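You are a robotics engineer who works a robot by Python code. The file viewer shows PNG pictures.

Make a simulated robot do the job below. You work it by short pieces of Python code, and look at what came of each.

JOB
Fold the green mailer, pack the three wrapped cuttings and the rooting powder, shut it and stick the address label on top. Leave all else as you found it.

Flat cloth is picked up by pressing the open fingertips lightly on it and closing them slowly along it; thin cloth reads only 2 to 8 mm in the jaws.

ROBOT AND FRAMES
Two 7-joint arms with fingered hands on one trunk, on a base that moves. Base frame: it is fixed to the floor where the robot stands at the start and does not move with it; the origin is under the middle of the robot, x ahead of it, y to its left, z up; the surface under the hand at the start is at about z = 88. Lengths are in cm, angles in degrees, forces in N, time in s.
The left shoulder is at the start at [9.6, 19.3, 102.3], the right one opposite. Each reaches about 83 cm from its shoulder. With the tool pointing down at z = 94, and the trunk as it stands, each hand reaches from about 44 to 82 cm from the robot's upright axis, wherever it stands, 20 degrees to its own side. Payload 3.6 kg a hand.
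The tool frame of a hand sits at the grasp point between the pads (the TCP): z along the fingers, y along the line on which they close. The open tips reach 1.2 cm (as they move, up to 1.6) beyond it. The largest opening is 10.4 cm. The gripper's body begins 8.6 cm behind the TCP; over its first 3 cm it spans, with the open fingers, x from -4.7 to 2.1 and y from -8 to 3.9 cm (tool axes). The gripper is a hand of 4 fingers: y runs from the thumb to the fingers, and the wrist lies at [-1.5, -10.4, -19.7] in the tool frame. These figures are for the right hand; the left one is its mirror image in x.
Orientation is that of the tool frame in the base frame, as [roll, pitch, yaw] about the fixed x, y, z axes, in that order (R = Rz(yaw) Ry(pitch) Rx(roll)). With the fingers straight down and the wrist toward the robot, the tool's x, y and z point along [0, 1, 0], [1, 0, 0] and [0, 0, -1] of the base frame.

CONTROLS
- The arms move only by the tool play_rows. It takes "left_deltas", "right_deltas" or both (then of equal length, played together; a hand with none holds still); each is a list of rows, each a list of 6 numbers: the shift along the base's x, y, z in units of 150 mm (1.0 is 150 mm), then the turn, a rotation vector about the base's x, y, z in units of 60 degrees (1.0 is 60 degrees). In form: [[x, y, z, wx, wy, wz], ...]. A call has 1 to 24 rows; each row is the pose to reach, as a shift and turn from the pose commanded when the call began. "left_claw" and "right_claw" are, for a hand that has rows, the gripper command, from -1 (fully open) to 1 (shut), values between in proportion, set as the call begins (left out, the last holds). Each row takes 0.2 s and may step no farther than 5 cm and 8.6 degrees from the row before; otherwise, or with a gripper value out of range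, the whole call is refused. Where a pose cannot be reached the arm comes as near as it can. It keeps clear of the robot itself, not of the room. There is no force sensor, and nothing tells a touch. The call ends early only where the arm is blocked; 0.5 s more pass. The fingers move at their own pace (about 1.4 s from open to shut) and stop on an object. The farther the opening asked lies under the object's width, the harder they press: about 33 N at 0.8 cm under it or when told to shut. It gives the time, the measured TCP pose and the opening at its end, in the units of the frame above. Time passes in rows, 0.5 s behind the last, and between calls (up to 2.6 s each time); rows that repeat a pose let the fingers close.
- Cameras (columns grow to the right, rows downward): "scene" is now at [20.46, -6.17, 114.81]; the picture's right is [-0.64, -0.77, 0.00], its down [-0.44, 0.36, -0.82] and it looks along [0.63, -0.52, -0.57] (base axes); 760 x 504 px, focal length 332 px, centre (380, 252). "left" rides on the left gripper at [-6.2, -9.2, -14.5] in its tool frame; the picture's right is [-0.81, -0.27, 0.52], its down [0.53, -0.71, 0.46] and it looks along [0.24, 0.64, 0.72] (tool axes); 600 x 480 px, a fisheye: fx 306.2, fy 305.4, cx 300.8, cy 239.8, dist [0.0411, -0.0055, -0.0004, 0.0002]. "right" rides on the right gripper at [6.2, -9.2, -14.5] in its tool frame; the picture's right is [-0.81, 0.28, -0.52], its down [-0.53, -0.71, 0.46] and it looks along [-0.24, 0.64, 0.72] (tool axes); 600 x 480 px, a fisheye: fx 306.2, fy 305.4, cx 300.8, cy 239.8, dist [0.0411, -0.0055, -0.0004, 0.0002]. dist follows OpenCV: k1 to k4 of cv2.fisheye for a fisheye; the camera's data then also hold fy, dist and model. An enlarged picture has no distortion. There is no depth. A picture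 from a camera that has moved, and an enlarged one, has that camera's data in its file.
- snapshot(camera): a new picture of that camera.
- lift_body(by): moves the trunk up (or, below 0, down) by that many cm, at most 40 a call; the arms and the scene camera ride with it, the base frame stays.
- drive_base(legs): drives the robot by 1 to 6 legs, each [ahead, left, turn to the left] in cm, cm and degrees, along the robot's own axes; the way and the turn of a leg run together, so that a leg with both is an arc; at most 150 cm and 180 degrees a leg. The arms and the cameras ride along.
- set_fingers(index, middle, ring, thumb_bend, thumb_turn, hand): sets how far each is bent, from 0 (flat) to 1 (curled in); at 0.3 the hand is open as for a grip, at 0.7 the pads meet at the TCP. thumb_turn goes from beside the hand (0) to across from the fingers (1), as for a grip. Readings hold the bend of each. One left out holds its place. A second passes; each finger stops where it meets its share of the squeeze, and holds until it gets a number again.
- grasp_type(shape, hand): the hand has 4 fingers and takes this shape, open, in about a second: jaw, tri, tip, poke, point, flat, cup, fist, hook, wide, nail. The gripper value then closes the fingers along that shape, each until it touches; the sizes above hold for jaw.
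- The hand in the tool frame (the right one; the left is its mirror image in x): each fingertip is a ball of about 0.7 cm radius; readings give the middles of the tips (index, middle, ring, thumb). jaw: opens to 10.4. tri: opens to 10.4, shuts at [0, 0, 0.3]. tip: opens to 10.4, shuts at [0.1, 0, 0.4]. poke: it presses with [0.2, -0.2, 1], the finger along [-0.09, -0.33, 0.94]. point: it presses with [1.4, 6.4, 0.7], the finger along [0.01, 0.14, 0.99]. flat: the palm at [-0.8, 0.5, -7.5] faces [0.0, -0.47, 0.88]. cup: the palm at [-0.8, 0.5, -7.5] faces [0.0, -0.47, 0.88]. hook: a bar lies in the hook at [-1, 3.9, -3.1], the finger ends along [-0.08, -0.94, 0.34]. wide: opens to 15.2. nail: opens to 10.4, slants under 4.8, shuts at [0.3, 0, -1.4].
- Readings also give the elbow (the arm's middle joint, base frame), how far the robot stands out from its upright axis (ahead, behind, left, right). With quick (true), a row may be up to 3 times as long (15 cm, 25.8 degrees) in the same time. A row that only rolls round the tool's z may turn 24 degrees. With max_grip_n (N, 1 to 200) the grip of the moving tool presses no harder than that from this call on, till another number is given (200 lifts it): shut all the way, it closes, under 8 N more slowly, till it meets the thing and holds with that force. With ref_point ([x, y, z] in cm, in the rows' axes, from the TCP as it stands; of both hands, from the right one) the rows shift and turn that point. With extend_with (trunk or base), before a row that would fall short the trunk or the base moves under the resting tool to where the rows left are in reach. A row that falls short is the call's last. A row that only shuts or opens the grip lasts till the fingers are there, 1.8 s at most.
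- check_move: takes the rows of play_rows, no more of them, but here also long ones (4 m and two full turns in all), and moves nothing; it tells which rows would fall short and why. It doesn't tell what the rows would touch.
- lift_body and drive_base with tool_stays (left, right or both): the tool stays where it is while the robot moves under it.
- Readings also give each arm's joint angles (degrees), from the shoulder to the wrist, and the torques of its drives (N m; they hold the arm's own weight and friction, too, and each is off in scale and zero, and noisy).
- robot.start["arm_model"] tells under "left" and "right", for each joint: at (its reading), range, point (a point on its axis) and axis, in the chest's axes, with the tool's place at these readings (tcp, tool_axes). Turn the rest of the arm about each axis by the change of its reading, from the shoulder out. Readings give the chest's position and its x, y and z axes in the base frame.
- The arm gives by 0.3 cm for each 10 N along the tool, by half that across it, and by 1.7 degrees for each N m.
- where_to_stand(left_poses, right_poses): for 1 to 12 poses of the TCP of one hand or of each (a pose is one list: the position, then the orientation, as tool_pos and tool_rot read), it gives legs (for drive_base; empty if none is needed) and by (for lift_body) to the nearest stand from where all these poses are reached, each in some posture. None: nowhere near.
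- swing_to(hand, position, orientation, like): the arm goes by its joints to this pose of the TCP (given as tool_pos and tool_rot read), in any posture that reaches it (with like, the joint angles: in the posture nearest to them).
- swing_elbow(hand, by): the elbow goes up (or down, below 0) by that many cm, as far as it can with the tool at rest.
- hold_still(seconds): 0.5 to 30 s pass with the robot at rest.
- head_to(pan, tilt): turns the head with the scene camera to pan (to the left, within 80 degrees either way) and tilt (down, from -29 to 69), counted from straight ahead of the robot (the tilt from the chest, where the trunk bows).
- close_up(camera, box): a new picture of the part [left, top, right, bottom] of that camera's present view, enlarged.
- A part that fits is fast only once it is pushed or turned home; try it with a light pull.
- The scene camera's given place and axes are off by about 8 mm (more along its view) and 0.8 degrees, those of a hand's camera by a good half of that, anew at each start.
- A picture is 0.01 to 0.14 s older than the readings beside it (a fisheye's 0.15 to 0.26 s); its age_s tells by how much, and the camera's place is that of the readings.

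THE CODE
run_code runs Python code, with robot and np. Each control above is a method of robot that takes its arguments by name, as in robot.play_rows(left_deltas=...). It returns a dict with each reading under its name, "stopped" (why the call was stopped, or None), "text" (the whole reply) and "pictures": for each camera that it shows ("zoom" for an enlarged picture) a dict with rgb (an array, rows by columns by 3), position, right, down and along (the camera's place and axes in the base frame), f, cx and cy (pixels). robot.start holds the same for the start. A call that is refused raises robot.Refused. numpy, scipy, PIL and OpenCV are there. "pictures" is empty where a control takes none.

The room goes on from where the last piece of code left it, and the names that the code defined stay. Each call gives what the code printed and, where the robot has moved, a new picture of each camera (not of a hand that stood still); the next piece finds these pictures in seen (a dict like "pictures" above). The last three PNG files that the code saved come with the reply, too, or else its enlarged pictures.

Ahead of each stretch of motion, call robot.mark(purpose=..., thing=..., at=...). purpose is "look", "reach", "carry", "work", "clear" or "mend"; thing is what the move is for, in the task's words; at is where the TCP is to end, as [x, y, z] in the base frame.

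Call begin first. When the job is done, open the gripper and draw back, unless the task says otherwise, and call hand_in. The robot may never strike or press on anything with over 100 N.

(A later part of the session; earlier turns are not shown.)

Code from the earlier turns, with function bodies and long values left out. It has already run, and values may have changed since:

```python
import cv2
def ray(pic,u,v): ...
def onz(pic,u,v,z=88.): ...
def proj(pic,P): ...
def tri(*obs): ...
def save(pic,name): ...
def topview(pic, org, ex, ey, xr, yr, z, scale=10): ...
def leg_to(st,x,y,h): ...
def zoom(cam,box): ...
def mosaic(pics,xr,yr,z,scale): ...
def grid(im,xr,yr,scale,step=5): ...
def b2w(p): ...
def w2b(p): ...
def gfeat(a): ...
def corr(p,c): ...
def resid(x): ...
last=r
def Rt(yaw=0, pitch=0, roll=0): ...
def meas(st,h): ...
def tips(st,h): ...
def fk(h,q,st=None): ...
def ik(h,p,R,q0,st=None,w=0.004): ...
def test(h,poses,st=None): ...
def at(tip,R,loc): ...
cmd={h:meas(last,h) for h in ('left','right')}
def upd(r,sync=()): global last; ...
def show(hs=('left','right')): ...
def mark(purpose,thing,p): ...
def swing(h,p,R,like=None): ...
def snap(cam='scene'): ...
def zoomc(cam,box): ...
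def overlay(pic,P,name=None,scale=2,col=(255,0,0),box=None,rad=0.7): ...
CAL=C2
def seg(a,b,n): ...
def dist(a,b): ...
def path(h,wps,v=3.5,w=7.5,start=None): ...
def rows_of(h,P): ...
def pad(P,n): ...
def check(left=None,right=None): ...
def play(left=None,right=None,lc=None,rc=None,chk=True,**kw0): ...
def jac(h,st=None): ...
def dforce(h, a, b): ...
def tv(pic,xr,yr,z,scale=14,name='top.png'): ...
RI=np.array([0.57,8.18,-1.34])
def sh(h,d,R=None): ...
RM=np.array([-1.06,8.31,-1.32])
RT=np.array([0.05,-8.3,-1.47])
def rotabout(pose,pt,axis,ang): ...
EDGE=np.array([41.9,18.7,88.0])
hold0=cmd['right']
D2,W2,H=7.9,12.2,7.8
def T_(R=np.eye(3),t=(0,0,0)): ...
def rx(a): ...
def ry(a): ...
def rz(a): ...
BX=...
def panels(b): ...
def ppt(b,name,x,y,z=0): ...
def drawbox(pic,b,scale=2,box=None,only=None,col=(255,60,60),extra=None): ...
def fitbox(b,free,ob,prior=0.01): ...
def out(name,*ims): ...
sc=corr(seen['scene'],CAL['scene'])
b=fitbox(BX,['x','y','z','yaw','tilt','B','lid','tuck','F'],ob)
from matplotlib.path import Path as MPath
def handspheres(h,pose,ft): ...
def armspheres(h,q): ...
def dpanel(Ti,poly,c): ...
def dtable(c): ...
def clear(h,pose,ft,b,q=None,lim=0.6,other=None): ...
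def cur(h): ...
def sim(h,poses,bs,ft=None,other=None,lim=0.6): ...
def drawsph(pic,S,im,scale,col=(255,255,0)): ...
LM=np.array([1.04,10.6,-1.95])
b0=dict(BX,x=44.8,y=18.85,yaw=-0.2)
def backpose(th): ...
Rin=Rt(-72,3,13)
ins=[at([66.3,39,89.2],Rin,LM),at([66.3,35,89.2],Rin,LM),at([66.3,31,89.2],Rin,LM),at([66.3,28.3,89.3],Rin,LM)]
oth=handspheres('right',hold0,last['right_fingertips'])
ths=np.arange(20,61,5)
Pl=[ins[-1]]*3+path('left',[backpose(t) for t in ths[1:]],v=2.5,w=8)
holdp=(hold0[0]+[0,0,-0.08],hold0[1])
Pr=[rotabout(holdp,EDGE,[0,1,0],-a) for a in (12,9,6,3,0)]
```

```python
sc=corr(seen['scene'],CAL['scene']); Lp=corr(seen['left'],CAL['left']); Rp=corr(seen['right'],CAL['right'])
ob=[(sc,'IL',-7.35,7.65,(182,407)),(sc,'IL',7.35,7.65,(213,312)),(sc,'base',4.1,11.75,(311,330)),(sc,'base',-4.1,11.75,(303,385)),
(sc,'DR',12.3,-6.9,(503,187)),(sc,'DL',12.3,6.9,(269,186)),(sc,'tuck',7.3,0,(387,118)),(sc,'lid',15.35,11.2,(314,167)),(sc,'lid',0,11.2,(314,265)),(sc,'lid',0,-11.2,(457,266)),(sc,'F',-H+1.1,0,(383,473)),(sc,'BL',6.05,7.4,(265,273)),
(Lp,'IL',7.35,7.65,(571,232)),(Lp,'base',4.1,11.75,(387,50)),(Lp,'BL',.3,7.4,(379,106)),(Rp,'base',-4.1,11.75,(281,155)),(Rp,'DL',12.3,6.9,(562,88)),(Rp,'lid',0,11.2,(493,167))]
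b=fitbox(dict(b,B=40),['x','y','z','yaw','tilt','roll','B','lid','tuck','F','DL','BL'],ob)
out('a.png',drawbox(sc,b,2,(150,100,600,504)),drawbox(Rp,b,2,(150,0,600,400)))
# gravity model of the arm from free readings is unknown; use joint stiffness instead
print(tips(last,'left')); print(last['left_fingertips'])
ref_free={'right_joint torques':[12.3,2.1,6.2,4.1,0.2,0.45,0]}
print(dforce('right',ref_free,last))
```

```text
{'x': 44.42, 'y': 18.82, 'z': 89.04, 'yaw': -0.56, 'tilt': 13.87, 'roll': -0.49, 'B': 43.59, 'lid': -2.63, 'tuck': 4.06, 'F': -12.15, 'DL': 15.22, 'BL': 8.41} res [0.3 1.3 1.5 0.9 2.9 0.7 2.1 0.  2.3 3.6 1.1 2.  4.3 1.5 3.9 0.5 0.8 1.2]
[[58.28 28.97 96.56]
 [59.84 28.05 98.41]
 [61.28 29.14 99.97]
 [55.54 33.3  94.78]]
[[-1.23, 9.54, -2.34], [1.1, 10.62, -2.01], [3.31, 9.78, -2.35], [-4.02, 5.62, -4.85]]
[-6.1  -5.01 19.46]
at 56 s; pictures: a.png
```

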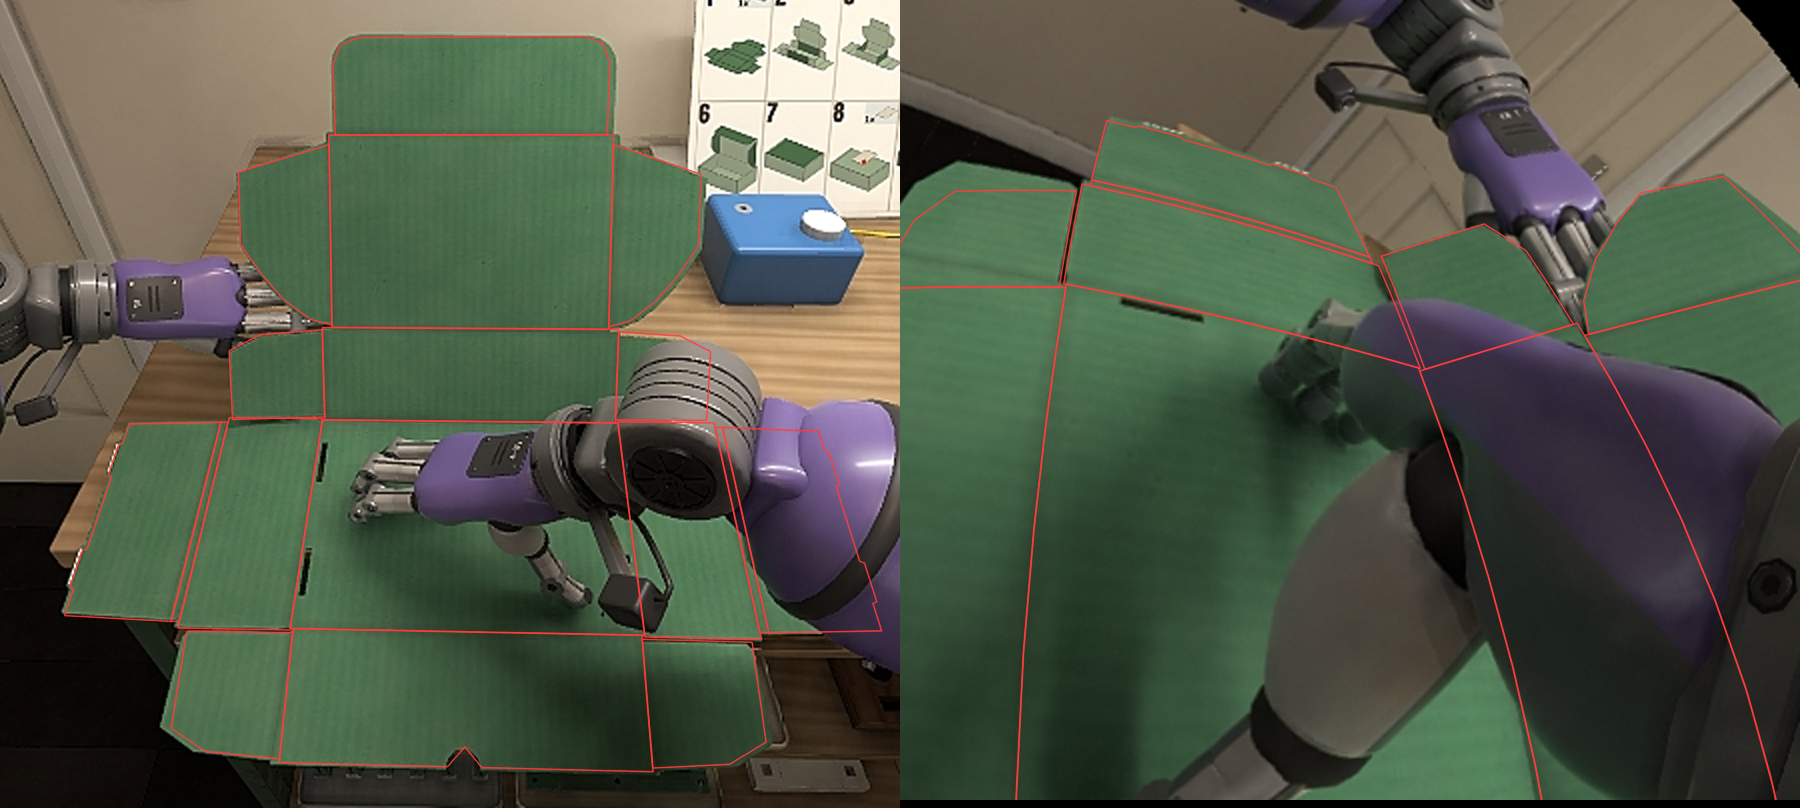

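```python
thumbp=hold0[0]+hold0[1]@RT
hp=rotabout(holdp,thumbp,holdp[1][:,0],3.2)
print((hp[0]+hp[1]@RM)-(holdp[0]+holdp[1]@RM))
if (hp[0]+hp[1]@RM)[2]>(holdp[0]+holdp[1]@RM)[2]: hp=rotabout(holdp,thumbp,holdp[1][:,0],-3.2)
hp=rotabout(hp,thumbp,hp[1][:,1],0)
hp2=rotabout(hp,thumbp,hp[1][:,1],5)
RR=np.array([-2.81,8.44,-1.79])
if (hp2[0]+hp2[1]@RR)[2]>(hp[0]+hp[1]@RR)[2]: hp2=rotabout(hp,thumbp,hp[1][:,1],-5)
print([hp2[0]+hp2[1]@t for t in (RI,RM,RR,RT)])
b0=dict(BX,x=44.7,y=18.85,yaw=-0.4)
Pl=[cmd['left']]*2+path('left',[backpose(t) for t in np.arange(65,101,5)],v=2.5,w=8)
Pr=seg(cmd['right'],hp2,4)
mark('work','green mailer: raise the back wall',Pl[-1][0])
play(left=Pl,right=Pr); show()
```

```text
[-0.01 -0.03 -0.93]
[array([43.87, 26.66, 87.78]), array([45.42, 26.16, 87.61]), array([47.12, 25.63, 87.92]), array([38.19, 11.2 , 88.64])]
left tcp [58.92 35.95 99.21] dev [ 0.08 -0.05  0.11] rot dev [-0.09 -0.23  0.17] w 9.59 bend [0.01, 0.0, 0.0, 0.7, 0.0]
   tips [[51.5, 29.5, 98.2], [51.5, 28.0, 100.4], [52.1, 28.6, 102.6], [51.3, 34.4, 96.0]]
   q [52.5, 35.4, -13.5, 81.1, 111.5, -70.2, -155.1] tau [13.33, 4.99, 4.42, 4.75, 1.13, -0.38, 0.0] elbow [ 20.59  55.81 100.61]
right tcp [41.47 19.2  87.63] dev [0.27 0.34 0.85] rot dev [ 2.48 -1.87 -0.01] w 15.19 bend [0.14, 0.15, 0.12, 0.0, 1.0]
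   tips [[44.0, 27.1, 89.1], [45.7, 26.5, 88.9], [47.4, 25.9, 89.3], [38.5, 11.4, 89.1]]
   q [64.1, 34.8, -57.4, 113.2, 60.4, -66.5, -4.1] tau [6.55, 3.59, 1.06, -0.01, -0.31, -1.95, 0.1] elbow [ 25.22 -16.08 102.23]
at 59 s; pictures: scene, right, left
```

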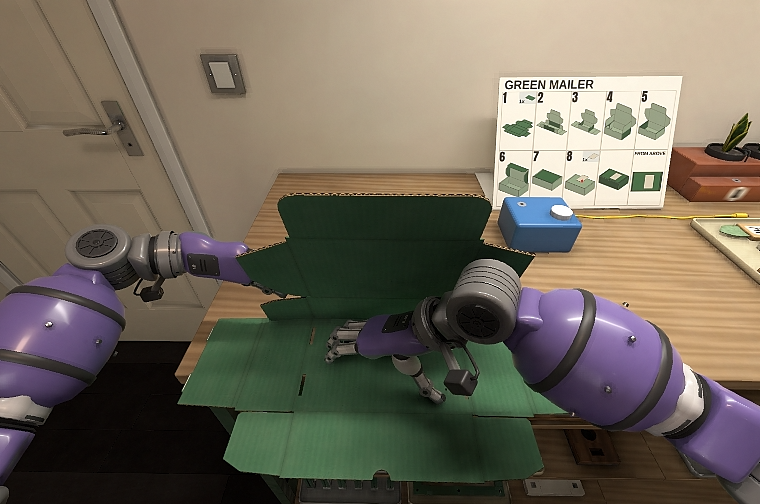

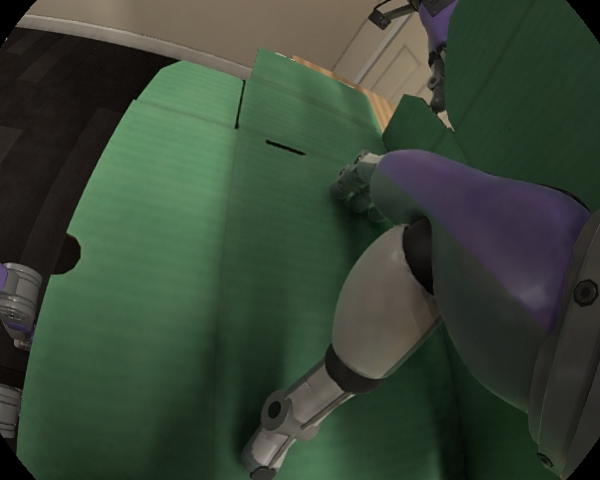

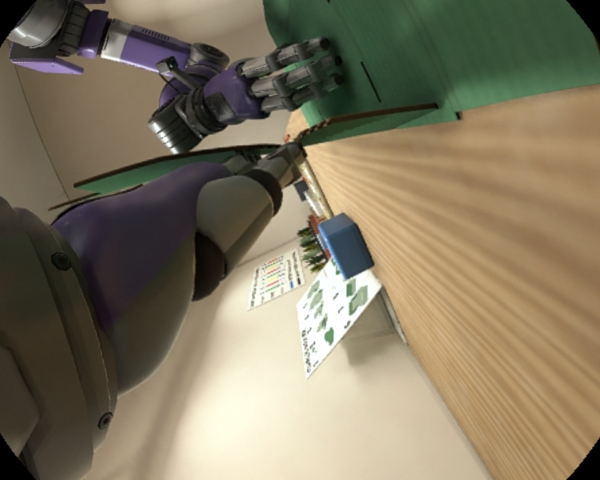

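```python
def pics(): return snap('scene'),snap('left'),snap('right')
sc,Lp,Rp=pics()
ob=[(sc,'IL',-7.35,7.65,(178,404)),(sc,'IL',7.35,7.65,(218,319)),(sc,'base',4.1,11.75,(311,337)),(sc,'base',-4.1,11.75,(303,384)),
(sc,'DR',12.3,-6.9,(535,255)),(sc,'DL',12.3,6.9,(236,254)),(sc,'tuck',7.3,0,(385,196)),(sc,'lid',15.35,11.2,(286,240)),(sc,'lid',15.35,-11.2,(484,242)),(sc,'F',-H+1.1,0,(381,471)),(sc,'FL',-6.05,7.4,(224,458)),(sc,'FR',-6.05,-7.4,(543,462)),(sc,'BL',6.05,7.4,(261,304)),
(Lp,'base',4.1,11.75,(371,82)),(Lp,'BL',.3,7.4,(437,105)),(Rp,'base',-4.1,11.75,(286,148)),(Rp,'BL',6.05,7.4,(405,95)),(Rp,'lid',0,11.2,(454,132)),(Rp,'IL',-7.35,7.65,(260,49)),(Rp,'F',-H+1.1,0,(81,254))]
b=fitbox(dict(b,B=100,tilt=0,F=0),['x','y','z','yaw','tilt','B','lid','tuck','F','DL','BL'],ob)
out('a.png',drawbox(sc,b,2,(150,150,600,504)),drawbox(Rp,b,2,(0,0,600,400)))
```

```text
{'x': 44.64, 'y': 18.8, 'z': 88.53, 'yaw': -0.66, 'tilt': 0.19, 'B': 102.76, 'lid': 5.93, 'tuck': -2.62, 'F': 4.38, 'DL': 0.27, 'BL': 6.77} res [0.5 1.8 2.1 1.6 0.7 2.5 3.6 2.8 1.1 4.3 1.9 3.2 1.1 0.2 2.8 1.  2.4 1.5 3.7 4.4]
at 59 s; pictures: none, as the robot has not moved
```

```python
out('fit1.png',drawbox(sc,b,2,(150,150,600,504)),drawbox(Rp,b,2,(0,0,600,400)))
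```

```text
at 59 s; pictures: none, as the robot has not moved
```

```python
import os
print(os.getcwd(), sorted(os.listdir('.'))[-12:]); print(out)
```

```text
/workdir/runs/start0 ['.link', '.mark', '.new', '.shown', 'a.png', 'b.png', 'fit1.png', 'now.json', 'pics', 'printed.txt', 'top.png']
<function out at 0x7f2f2c7fb880>
at 59 s; pictures: none, as the robot has not moved
```

View /workdir/runs/start0/fit1.png

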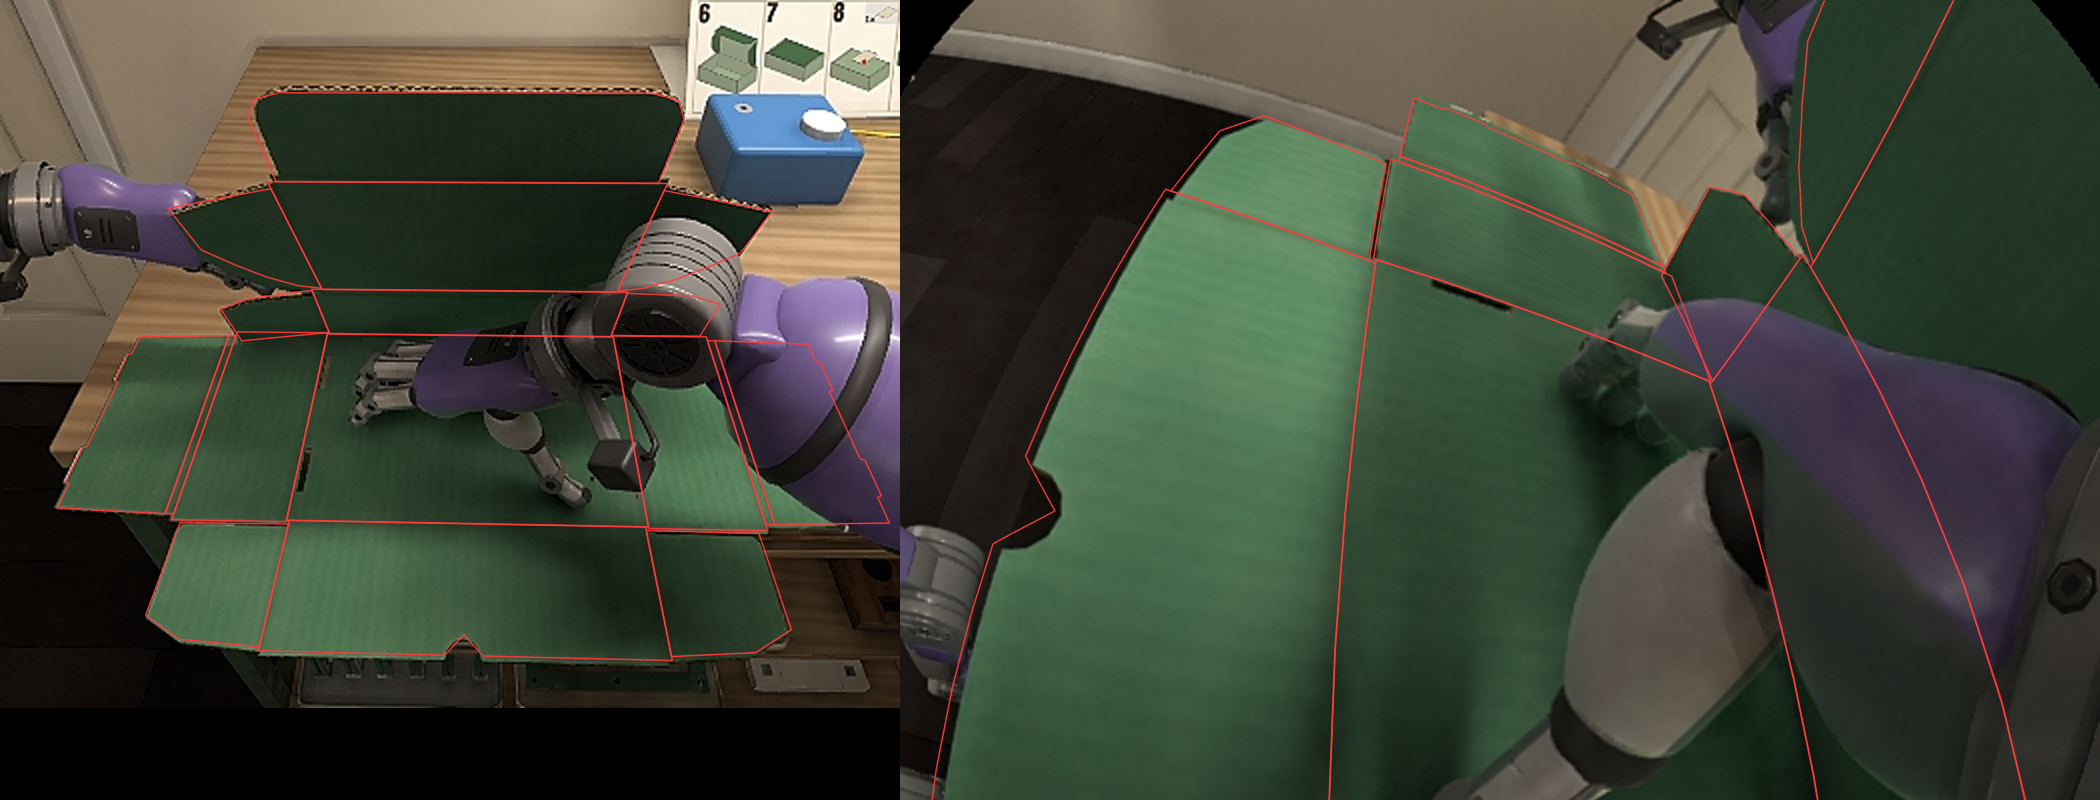

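```python
mark('clear','green mailer: back wall',backpose(78)[0])
play(left=[backpose(t) for t in (96,92,88,83,78)]); show(['left'])
```

```text
left tcp [62.03 36.13 95.63] dev [-0.09  0.08  0.03] rot dev [ 0.04 -0.19 -0.04] w 0.0 bend [0.0, 0.0, 0.0, 0.32, 0.0]
   tips [[54.9, 29.4, 97.8], [55.9, 28.2, 99.9], [57.1, 29.0, 101.8], [54.1, 33.9, 95.4]]
   q [61.1, 30.7, -17.7, 63.5, 112.1, -73.9, -144.6] tau [14.69, 4.98, 3.8, 5.36, 1.05, -0.25, -0.02] elbow [ 24.12  53.28 101.89]
at 60 s; pictures: scene, left
```

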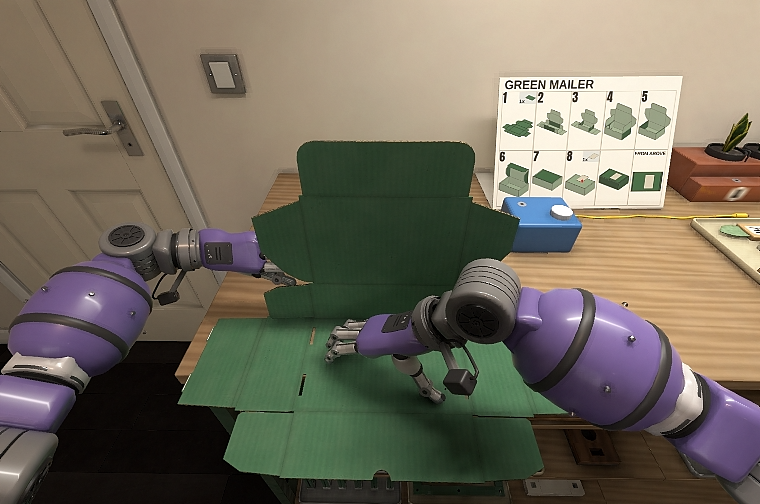

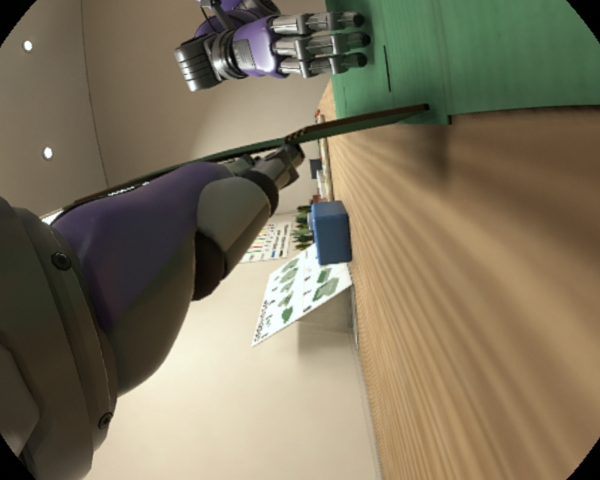

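```python
sc,Lp,Rp=pics()
ob=[(sc,'IL',-7.35,7.65,(178,404)),(sc,'IL',7.35,7.65,(218,319)),(sc,'base',4.1,11.75,(311,337)),(sc,'base',-4.1,11.75,(303,384)),
(sc,'DR',12.3,-6.9,(519,218)),(sc,'DL',12.3,6.9,(251,217)),(sc,'tuck',7.3,0,(386,142)),(sc,'lid',15.35,11.2,(299,197)),(sc,'lid',15.35,-11.2,(473,198)),(sc,'F',-H+1.1,0,(381,471)),(sc,'FL',-6.05,7.4,(224,458)),(sc,'FR',-6.05,-7.4,(543,462)),(sc,'BL',6.05,7.4,(264,293)),(sc,'lid',0,11.2,(312,284)),
(Lp,'base',4.1,11.75,(387,68)),(Lp,'BL',.3,7.4,(427,104))]
b=fitbox(dict(b,B=80,tilt=0,F=0,z=88.25,tuck=0),['x','y','yaw','B','lid','DL','BL'],ob)
print([ (np.linalg.inv(panels(b)['lid'][0])@np.r_[t,1])[:3] for t in tips(last,'left')])
z=zoomc('left',[200,90,360,220])
```

```text
{'x': 44.6, 'y': 18.77, 'yaw': -0.86, 'B': 81.88, 'lid': 6.82, 'DL': 1.19, 'BL': 7.64} res [1.1 2.5 1.7 0.9 0.9 0.4 2.2 1.  1.6 1.7 1.1 5.6 0.5 3.4 3.1 6.2]
[array([ 1.95, 10.68, -1.09]), array([ 4.04,  9.47, -2.1 ]), array([ 5.96, 10.31, -3.25]), array([-0.46, 15.17, -0.27])]
at 60 s; pictures: 109_zoom.png
```

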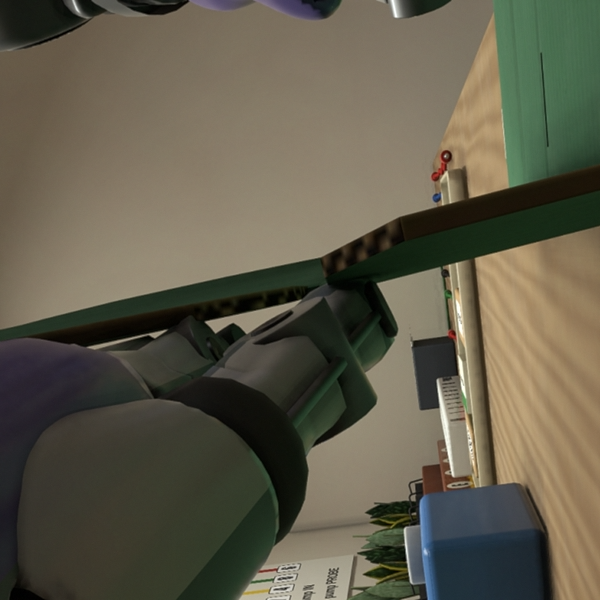

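```python
play(left=[backpose(t) for t in (73,68,63,58)]); show(['left'])
```

```text
left tcp [62.98 37.01 92.9 ] dev [0.16 0.01 0.08] rot dev [ 0.15 -0.06  0.18] w 0.0 bend [0.01, 0.0, 0.0, 0.7, 0.0]
   tips [[58.9, 29.1, 96.3], [60.2, 28.0, 98.4], [61.7, 29.2, 99.9], [55.8, 33.0, 94.9]]
   q [60.8, 33.5, -23.1, 67.8, 106.5, -62.8, -121.1] tau [15.81, 5.03, 4.51, 5.42, 1.03, -0.07, 0.01] elbow [ 23.62  54.23 101.78]
at 61 s; pictures: scene, left
```

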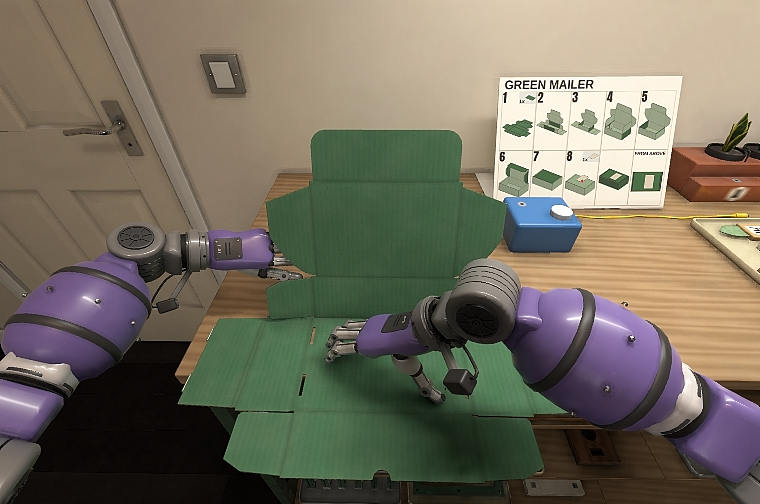

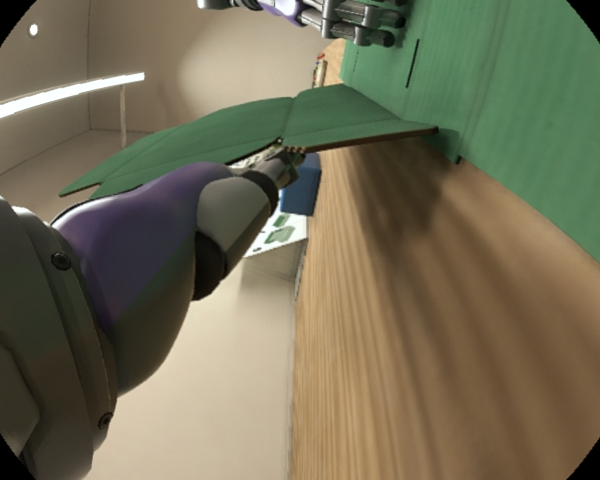

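```python
sc,Lp,Rp=pics()
ob=[(sc,'IL',-7.35,7.65,(178,404)),(sc,'IL',7.35,7.65,(218,319)),(sc,'base',4.1,11.75,(311,337)),(sc,'base',-4.1,11.75,(303,384)),
(sc,'DR',12.3,-6.9,(505,202)),(sc,'DL',12.3,6.9,(266,201)),(sc,'tuck',7.3,0,(386,130)),(sc,'lid',15.35,11.2,(310,181)),(sc,'lid',15.35,-11.2,(462,182)),(sc,'F',-H+1.1,0,(381,471)),(sc,'FL',-6.05,7.4,(224,458)),(sc,'FR',-6.05,-7.4,(543,462)),(sc,'BL',6.05,7.4,(267,288)),(sc,'lid',0,11.2,(314,276)),
(Lp,'base',4.1,11.75,(413,63)),(Lp,'BL',.3,7.4,(436,128)),(Lp,'lid',0,11.2,(281,139)),(Lp,'tuck',6.8,10.1,(60,194))]
b=fitbox(dict(b,B=65),['x','y','yaw','B','lid','DL','BL'],ob)
print([ (np.linalg.inv(panels(b)['lid'][0])@np.r_[t,1])[:3] for t in tips(last,'left')]); print(clear('left',meas(last,'left'),last['left_fingertips'],b,lim=2))
z=zoomc('left',[200,90,360,220])
```

```text
{'x': 44.57, 'y': 18.76, 'yaw': -0.94, 'B': 68.11, 'lid': 2.28, 'DL': -1.11, 'BL': 10.92} res [ 1.3  2.7  1.8  0.8  2.2  0.7  1.3  0.8  0.   1.5  1.   6.1  0.6  2.9  5.9 10.7  4.6  5.4]
[array([ 2.  , 10.5 , -2.81]), array([ 4.4 ,  9.45, -3.41]), array([ 6.31, 10.57, -4.32]), array([-0.41, 14.4 , -0.34])]
['B:th_100 1.7out', 'lid:f0_75 0.7out', 'BL:th_100 -0.1out', 'DL:f0_50 -0.6out']
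at 61 s; pictures: 117_zoom.png
```

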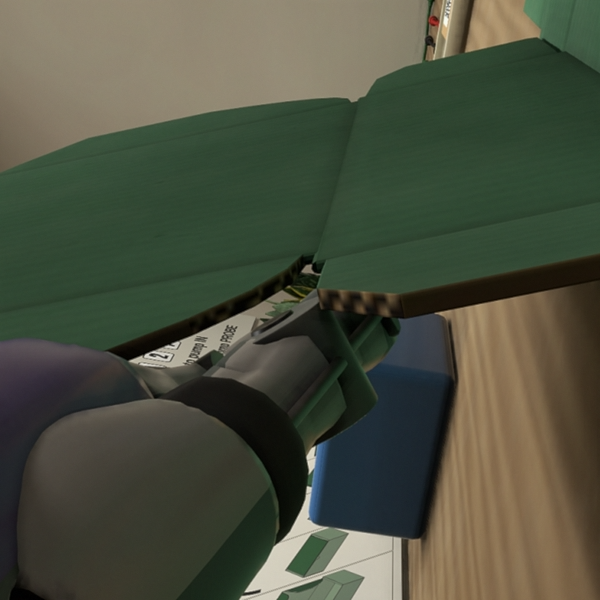

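```python
b0=dict(BX,x=44.6,y=18.77,yaw=-0.9,z=88.22)
LT=np.array([-4.05,5.7,-4.8])
def backpose2(th):
    roll=min(th-18,68+ (th-86)*0.15)
    return at(ppt(dict(b0,B=th),'B',6.3,10.0,-1.0),ry(-roll)@Rt(-88-14*np.clip((th-65)/50,0,1),33,0),LT)
def holdpose(X,Y,roll,depth,yaw=90,h='right'):
    m=np.array([-1,1,1.]) if h=='left' else np.ones(3)
    R=Rt(yaw,0,roll); T=np.array([[0.6,8.25,-1.42],[-1.15,8.3,-1.33],[-2.8,8.3,-1.6]])*m; th=RT*m
    k=np.argmin((T@R.T)[:,2]); a=R@T[k]; c=R@th
    ang=np.degrees(np.arctan2(a[2]-c[2],np.hypot(*(a-c)[:2]))); R=Rt(yaw,-ang,roll)
    return at([X,Y,88.93-depth],R,(T[k]+th)/2)
hB=holdpose(45.3,18.3,-48,0.55); print(hB[0],[hB[0]+hB[1]@t for t in (RI,RM,RT)])
sim('right',[hB]*3,[dict(b0,B=t,lid=3) for t in (120,130,135)],lim=1.5)
ths=[62,68,80,95,110,120,130,135]
sim('left',[backpose2(t) for t in ths],[dict(b0,B=max(t,68),lid=3) for t in ths],other=handspheres('right',hB,last['right_fingertips']))
```

```text
[46.59 18.34 87.66] [array([45.21, 26.51, 88.35]), array([46.32, 26.61, 89.55]), array([45.47, 10.02, 88.38])]
0 [46.6 18.3 87.7] e0.0 [ 54  41 -64 122  16 -43 -26] ['base:f0_100 -0.6in', 'TABLE:f0_100 -0.4']
1 [46.6 18.3 87.7] e0.0 [ 54  41 -64 122  16 -43 -26] ['base:f0_100 -0.6in', 'lid:wrist 0.2in', 'tuck:wrist 0.2in', 'DR:wrist 0.2in', 'TABLE:f0_100 -0.4']
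2 [46.6 18.3 87.7] e0.0 [ 54  41 -64 122  16 -43 -26] ['base:f0_100 -0.6in', 'B:f2_75 0.9in', 'lid:wrist -1.8in', 'tuck:wrist -1.8in', 'DR:wrist -1.7in', 'TABLE:f0_100 -0.4']
0 [64.3 30.9 90.9] e0.0 [  70   20  -21   45  106  -76 -135] ['TABLE:cam 1.1']
1 [64.  30.8 92.2] e0.0 [  66   21  -17   51  104  -76 -137] ['B:th_100 0.1out', 'lid:f0_50 -0.2out', 'BL:th_75 0.3out', 'DL:f0_25 0.1out']
2 [63.  30.6 94.6] e0.0 [  61   21  -13   63  101  -75 -142] ['B:th_100 0.1out', 'lid:f0_50 -0.2out', 'BL:th_75 0.4out', 'DL:f0_25 0.1out']
3 [61.3 30.3 96.1] e0.0 [  57   22  -11   73   98  -75 -144] ['B:th_100 0.1out', 'lid:f0_50 0.2out', 'BL:th_75 0.6out']
4 [59.6 30.  96.4] e0.0 [  55   24  -12   80   96  -74 -142] ['B:th_100 0.1out']
5 [58.5 30.  96.3] e0.0 [  52   26  -12   84   95  -73 -142] ['B:th_100 0.1out']
6 [57.4 30.  96. ] e0.0 [  50   26  -11   87   95  -73 -143] ['B:th_100 0.1out', 'HAND:th_100/f2_100 2.4']
7 [56.9 30.  95.8] e0.0 [  48   26  -10   89   95  -73 -144] ['B:th_100 0.1out', 'HAND:th_100/f2_100 2.0']
at 61 s; pictures: none, as the robot has not moved
```

```python
hB=holdpose(45.2,18.3,-54,0.6)
sim('right',[hB],[dict(b0,B=131,lid=3)],lim=1.5)
up=np.array([0,0,1.8])
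mark('reach','green mailer: hold the base',hB[0])
Pr=path('right',[(hold0[0]+[0.3,0,1.5],hold0[1]),(hB[0]+up,hB[1]),hB+(0.7,)],v=2.5,w=8)
Pl=path('left',[backpose2(63)],v=0.7)
play(right=Pr,left=[cmd['left']]*(len(Pr)-len(Pl))+Pl)
mark('work','green mailer: overfold the back wall',backpose2(130)[0])
play(left=path('left',[backpose2(t) for t in np.arange(70,131,5)]))
show()
```

```text
0 [46.6 18.3 87.7] e0.0 [ 49  40 -62 122   7 -40 -26] ['base:f0_100 -0.7in', 'F:cam 0.7in', 'FR:cam 1.0in', 'TABLE:f0_100 -0.5']
left tcp [57.41 29.99 96.24] dev [-0.01  0.02  0.19] rot dev [0.06 0.16 0.64] w 0.0 bend [0.03, 0.0, 0.01, 0.7, 0.0]
   tips [[50.4, 23.6, 95.6], [50.5, 22.0, 97.6], [51.0, 22.5, 99.9], [49.4, 28.5, 93.9]]
   q [52.2, 33.8, -21.5, 87.6, 104.1, -63.7, -144.2] tau [12.58, 4.47, 3.92, 5.28, 1.09, -0.52, -0.16] elbow [20.5  54.91 99.86]
right tcp [46.25 18.51 88.17] dev [-0.31  0.16  0.43] rot dev [ 0.39 -0.65  1.33] w 15.18 bend [0.14, 0.15, 0.12, 0.0, 1.0]
   tips [[44.5, 26.7, 88.7], [45.6, 27.0, 90.2], [46.1, 26.8, 91.7], [45.3, 10.1, 88.8]]
   q [52.8, 42.0, -66.0, 123.0, 5.4, -39.1, -22.2] tau [7.41, 3.13, 3.84, 1.01, 0.29, -0.63, 0.36] elbow [ 19.79 -19.   100.65]
at 67 s; pictures: scene, right, left
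```

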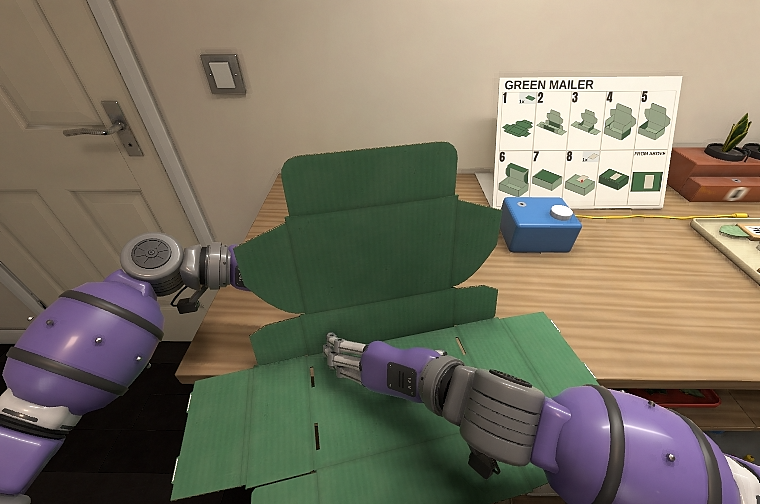

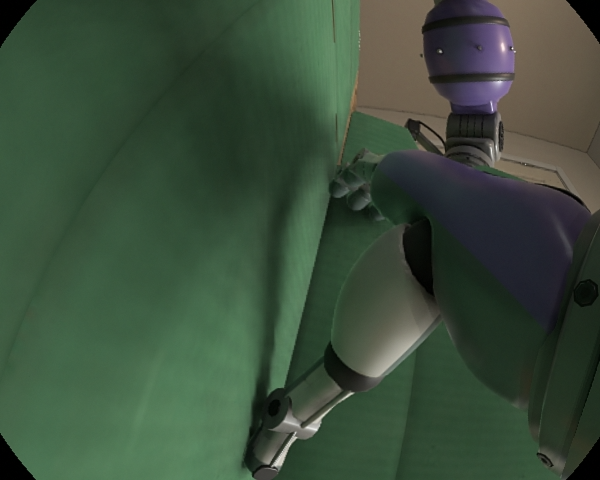

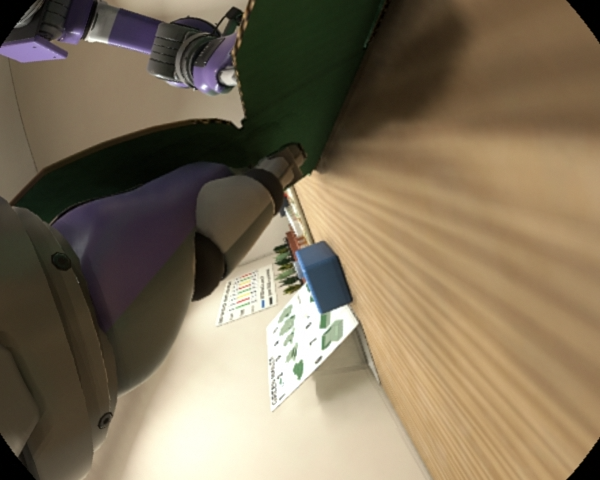

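```python
sc,Lp,Rp=pics()
ob=[(sc,'IL',-7.35,7.65,(171,501)),(sc,'IL',7.35,7.65,(195,381)),(sc,'base',4.1,11.75,(312,377)),(sc,'base',-4.1,11.75,(317,436)),(sc,'base',4.1,-11.75,(461,346)),(sc,'IR',7.35,-7.65,(543,312)),
(sc,'DR',12.3,-6.9,(501,210)),(sc,'DL',12.3,6.9,(238,246)),(sc,'tuck',7.3,0,(373,149)),(sc,'lid',15.35,11.2,(287,218)),(sc,'lid',15.35,-11.2,(458,196)),(sc,'BL',6.05,7.4,(250,335)),(sc,'lid',0,11.2,(303,313)),(sc,'BR',6.05,-7.4,(497,289)),(sc,'lid',0,-11.2,(453,286))]
b=fitbox(dict(b,B=75,x=40,yaw=10),['x','y','yaw','B','lid','DL','BL','tilt','z'],ob)
out('a.png',drawbox(sc,b,2,(100,100,700,504)))
for n,xx,yy in (('base',D2,W2),('base',D2,-W2),('base',-D2,W2),('base',-D2,-W2)): print(ppt(b,n,xx,yy))
print(clear('left',meas(last,'left'),last['left_fingertips'],b,lim=1.5),clear('right',meas(last,'right'),last['right_fingertips'],b,lim=1.5))
def com(b):
    M=0;C=0
    for n,(T,poly) in panels(b).items():
        m=cv2.moments(np.array(poly,np.float32)); A=abs(m['m00']); c=np.array([m['m10']/m['m00'],m['m01']/m['m00'],0,1]); M+=A; C=C+A*(T@c)[:3]
    return C/M,M
print(com(b)); print(dforce('right',{'right_joint torques':[11,3,6,3.5,0.2,0.4,0]},last))
```

```text
{'x': 40.33, 'y': 16.9, 'yaw': 13.32, 'B': 73.41, 'lid': 8.97, 'DL': -6.76, 'BL': 3.23, 'tilt': -1.1, 'z': 88.36} res [0.8 2.2 0.8 0.7 1.  0.9 1.  3.7 1.5 2.2 0.4 0.3 2.9 1.1 3.3]
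[45.2  30.59 88.11]
[50.83  6.85 88.31]
[29.83 26.95 88.41]
[35.46  3.21 88.62]
['B:f0_75 0.1out', 'lid:f2_75 -0.6out', 'BL:th_75 1.4out', 'DL:f0_25 0.6out'] ['base:th_100 -0.3in', 'F:cam 0.4in', 'B:f1_100 0.3in', 'TABLE:f0_100 -0.0']
(array([43.51, 17.7 , 94.26]), 2112.715018304288)
[-1.51 -2.25  8.52]
at 67 s; pictures: a.png
```

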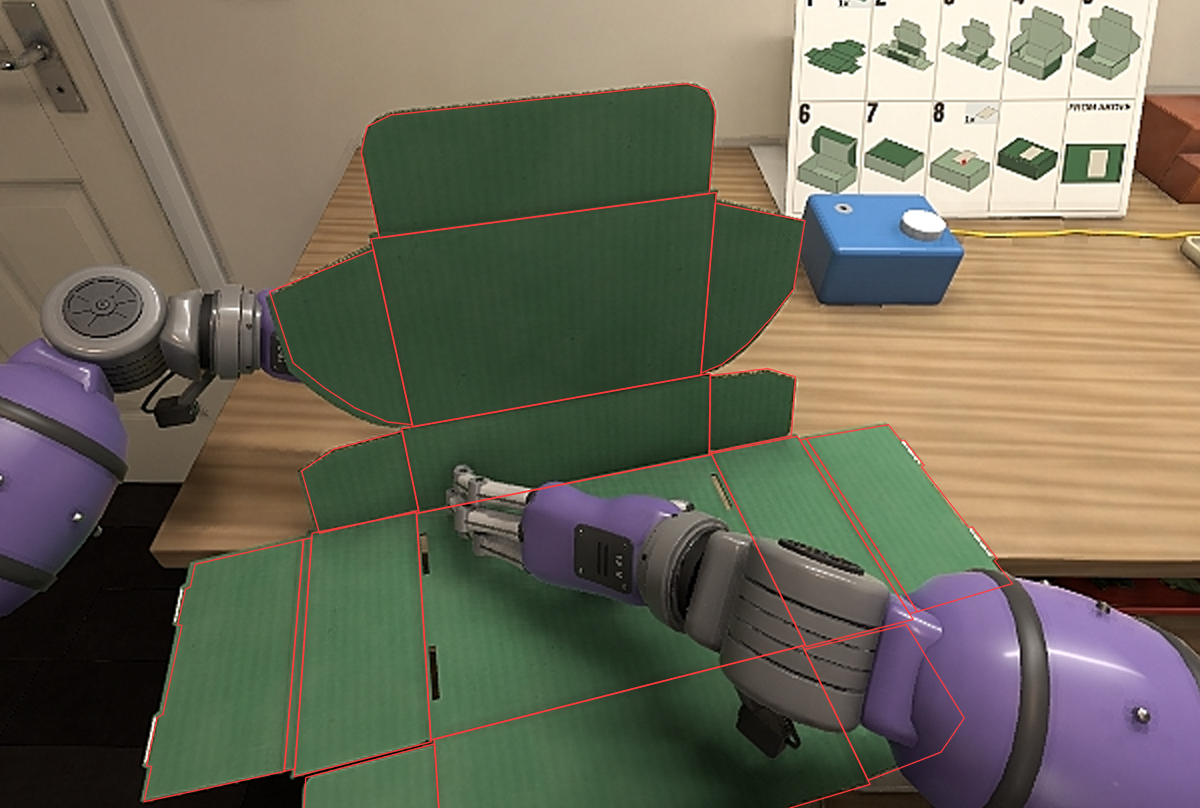

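```python
b0=dict(BX,x=45.3,y=18.3,yaw=0,z=88.22)
Pl=path('left',[backpose(t) for t in (95,80,60,42)],v=3.5,w=8)
mark('mend','green mailer: push the blank back onto the bench',cmd['right'][0]+[7.4,0,0.3])
play(left=Pl)
play(right=path('right',[sh('right',[0.6,0,0.33]),sh('right',[7.4,0,0.33])],v=0.8)); show()
```

```text
left tcp [63.8  37.09 90.34] dev [0.1  0.04 0.11] rot dev [-0.12 -0.01  0.15] w 0.0 bend [0.02, 0.0, 0.0, 0.7, 0.0]
   tips [[62.0, 28.5, 94.2], [63.9, 27.7, 95.6], [65.4, 28.8, 97.1], [58.0, 32.0, 93.8]]
   q [65.3, 33.8, -30.5, 66.6, 98.0, -58.4, -100.0] tau [16.24, 3.88, 5.15, 4.8, 0.98, 0.19, -0.07] elbow [ 25.11  54.36 103.35]
right tcp [53.89 18.54 88.42] dev [-0.07  0.2   0.35] rot dev [ 0.41 -0.25  0.63] w 15.2 bend [0.15, 0.15, 0.13, 0.0, 1.0]
   tips [[52.3, 26.6, 89.0], [53.3, 27.0, 90.4], [54.1, 26.7, 91.9], [52.6, 10.0, 89.1]]
   q [64.3, 38.5, -69.0, 109.2, 16.1, -32.7, -25.2] tau [11.38, 2.08, 5.92, 2.13, -0.19, -0.18, 0.04] elbow [ 24.61 -17.53 102.85]
at 72 s; pictures: scene, right, left
```

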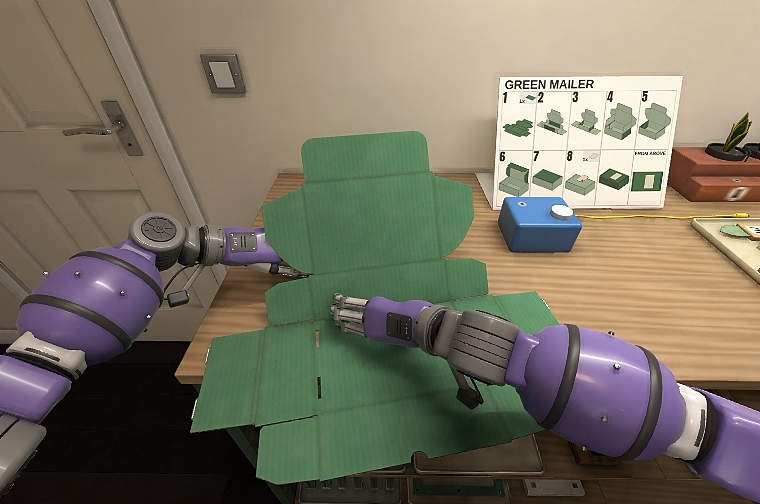

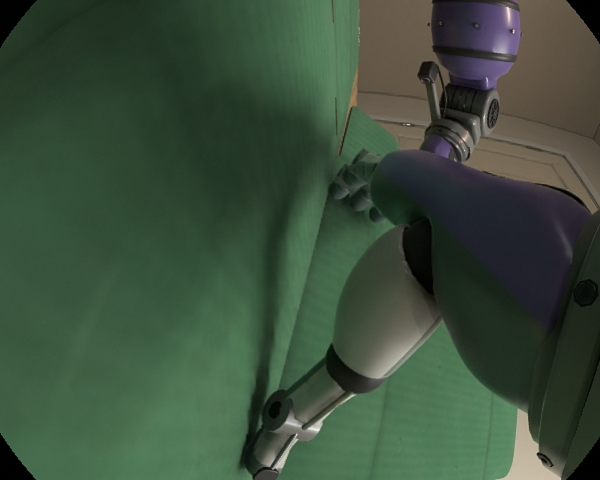

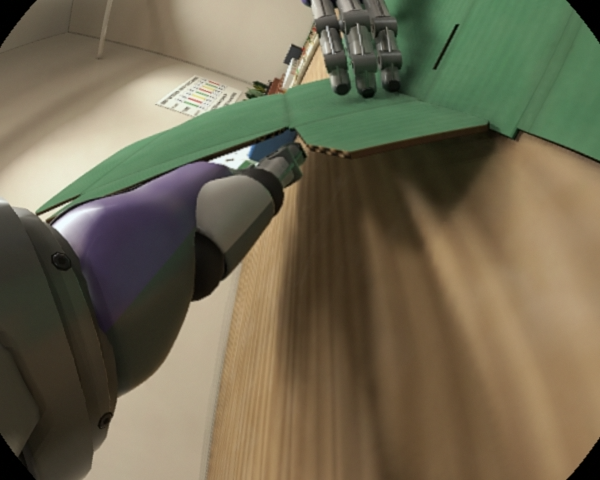

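```python
sc,Lp,Rp=pics()
ob=[(sc,'IL',-7.35,7.65,(191,432)),(sc,'IL',7.35,7.65,(213,338)),(sc,'base',4.1,11.75,(317,339)),(sc,'base',-4.1,11.75,(319,387)),(sc,'IR',7.35,-7.65,(536,292)),
(sc,'DR',12.3,-6.9,(472,185)),(sc,'DL',12.3,6.9,(263,204)),(sc,'tuck',7.3,0,(364,134)),(sc,'lid',15.35,11.2,(303,183)),(sc,'lid',15.35,-11.2,(431,172)),(sc,'BL',6.05,7.4,(265,293)),(sc,'lid',0,11.2,(312,275)),(sc,'BR',6.05,-7.4,(486,263)),(sc,'lid',0,-11.2,(444,259)),(sc,'FL',-6.05,7.4,(256,477)),(sc,'F',-H+1.1,0,(403,455)),
(Lp,'base',4.1,11.75,(447,46)),(Lp,'BL',.3,7.4,(488,123)),(Lp,'lid',0,11.2,(292,128)),(Lp,'BL',6.05,7.4,(350,152))]
b=fitbox(dict(b,B=50,x=46,yaw=10),['x','y','yaw','B','lid','DL','BL','tilt','z'],ob)
out('a.png',drawbox(sc,b,2,(150,100,600,504)),drawbox(Lp,b,2,(100,0,600,300)))
print(clear('left',meas(last,'left'),last['left_fingertips'],b,lim=2.5),clear('right',meas(last,'right'),last['right_fingertips'],b,lim=1.5)); print(com(b))
```

```text
{'x': 46.28, 'y': 17.3, 'yaw': 10.33, 'B': 51.42, 'lid': 1.5, 'DL': -1.61, 'BL': 3.35, 'tilt': -0.14, 'z': 88.31} res [ 0.4  1.3  0.5  0.7  0.8  0.7  2.8  0.4  1.2  1.7  1.   2.1  0.2  2.6  0.3 13.9  1.   4.2  1.3  2.6]
['B:th_100 0.6out', 'lid:f0_50 0.6out', 'BL:th_100 0.7out', 'DL:palm -0.3out'] ['base:th_100 -0.1in', 'F:cam 1.0in', 'B:f0_100 -0.0in', 'TABLE:f0_100 0.3']
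(array([51.84, 18.36, 93.13]), 2112.715018304288)
at 72 s; pictures: a.png
```

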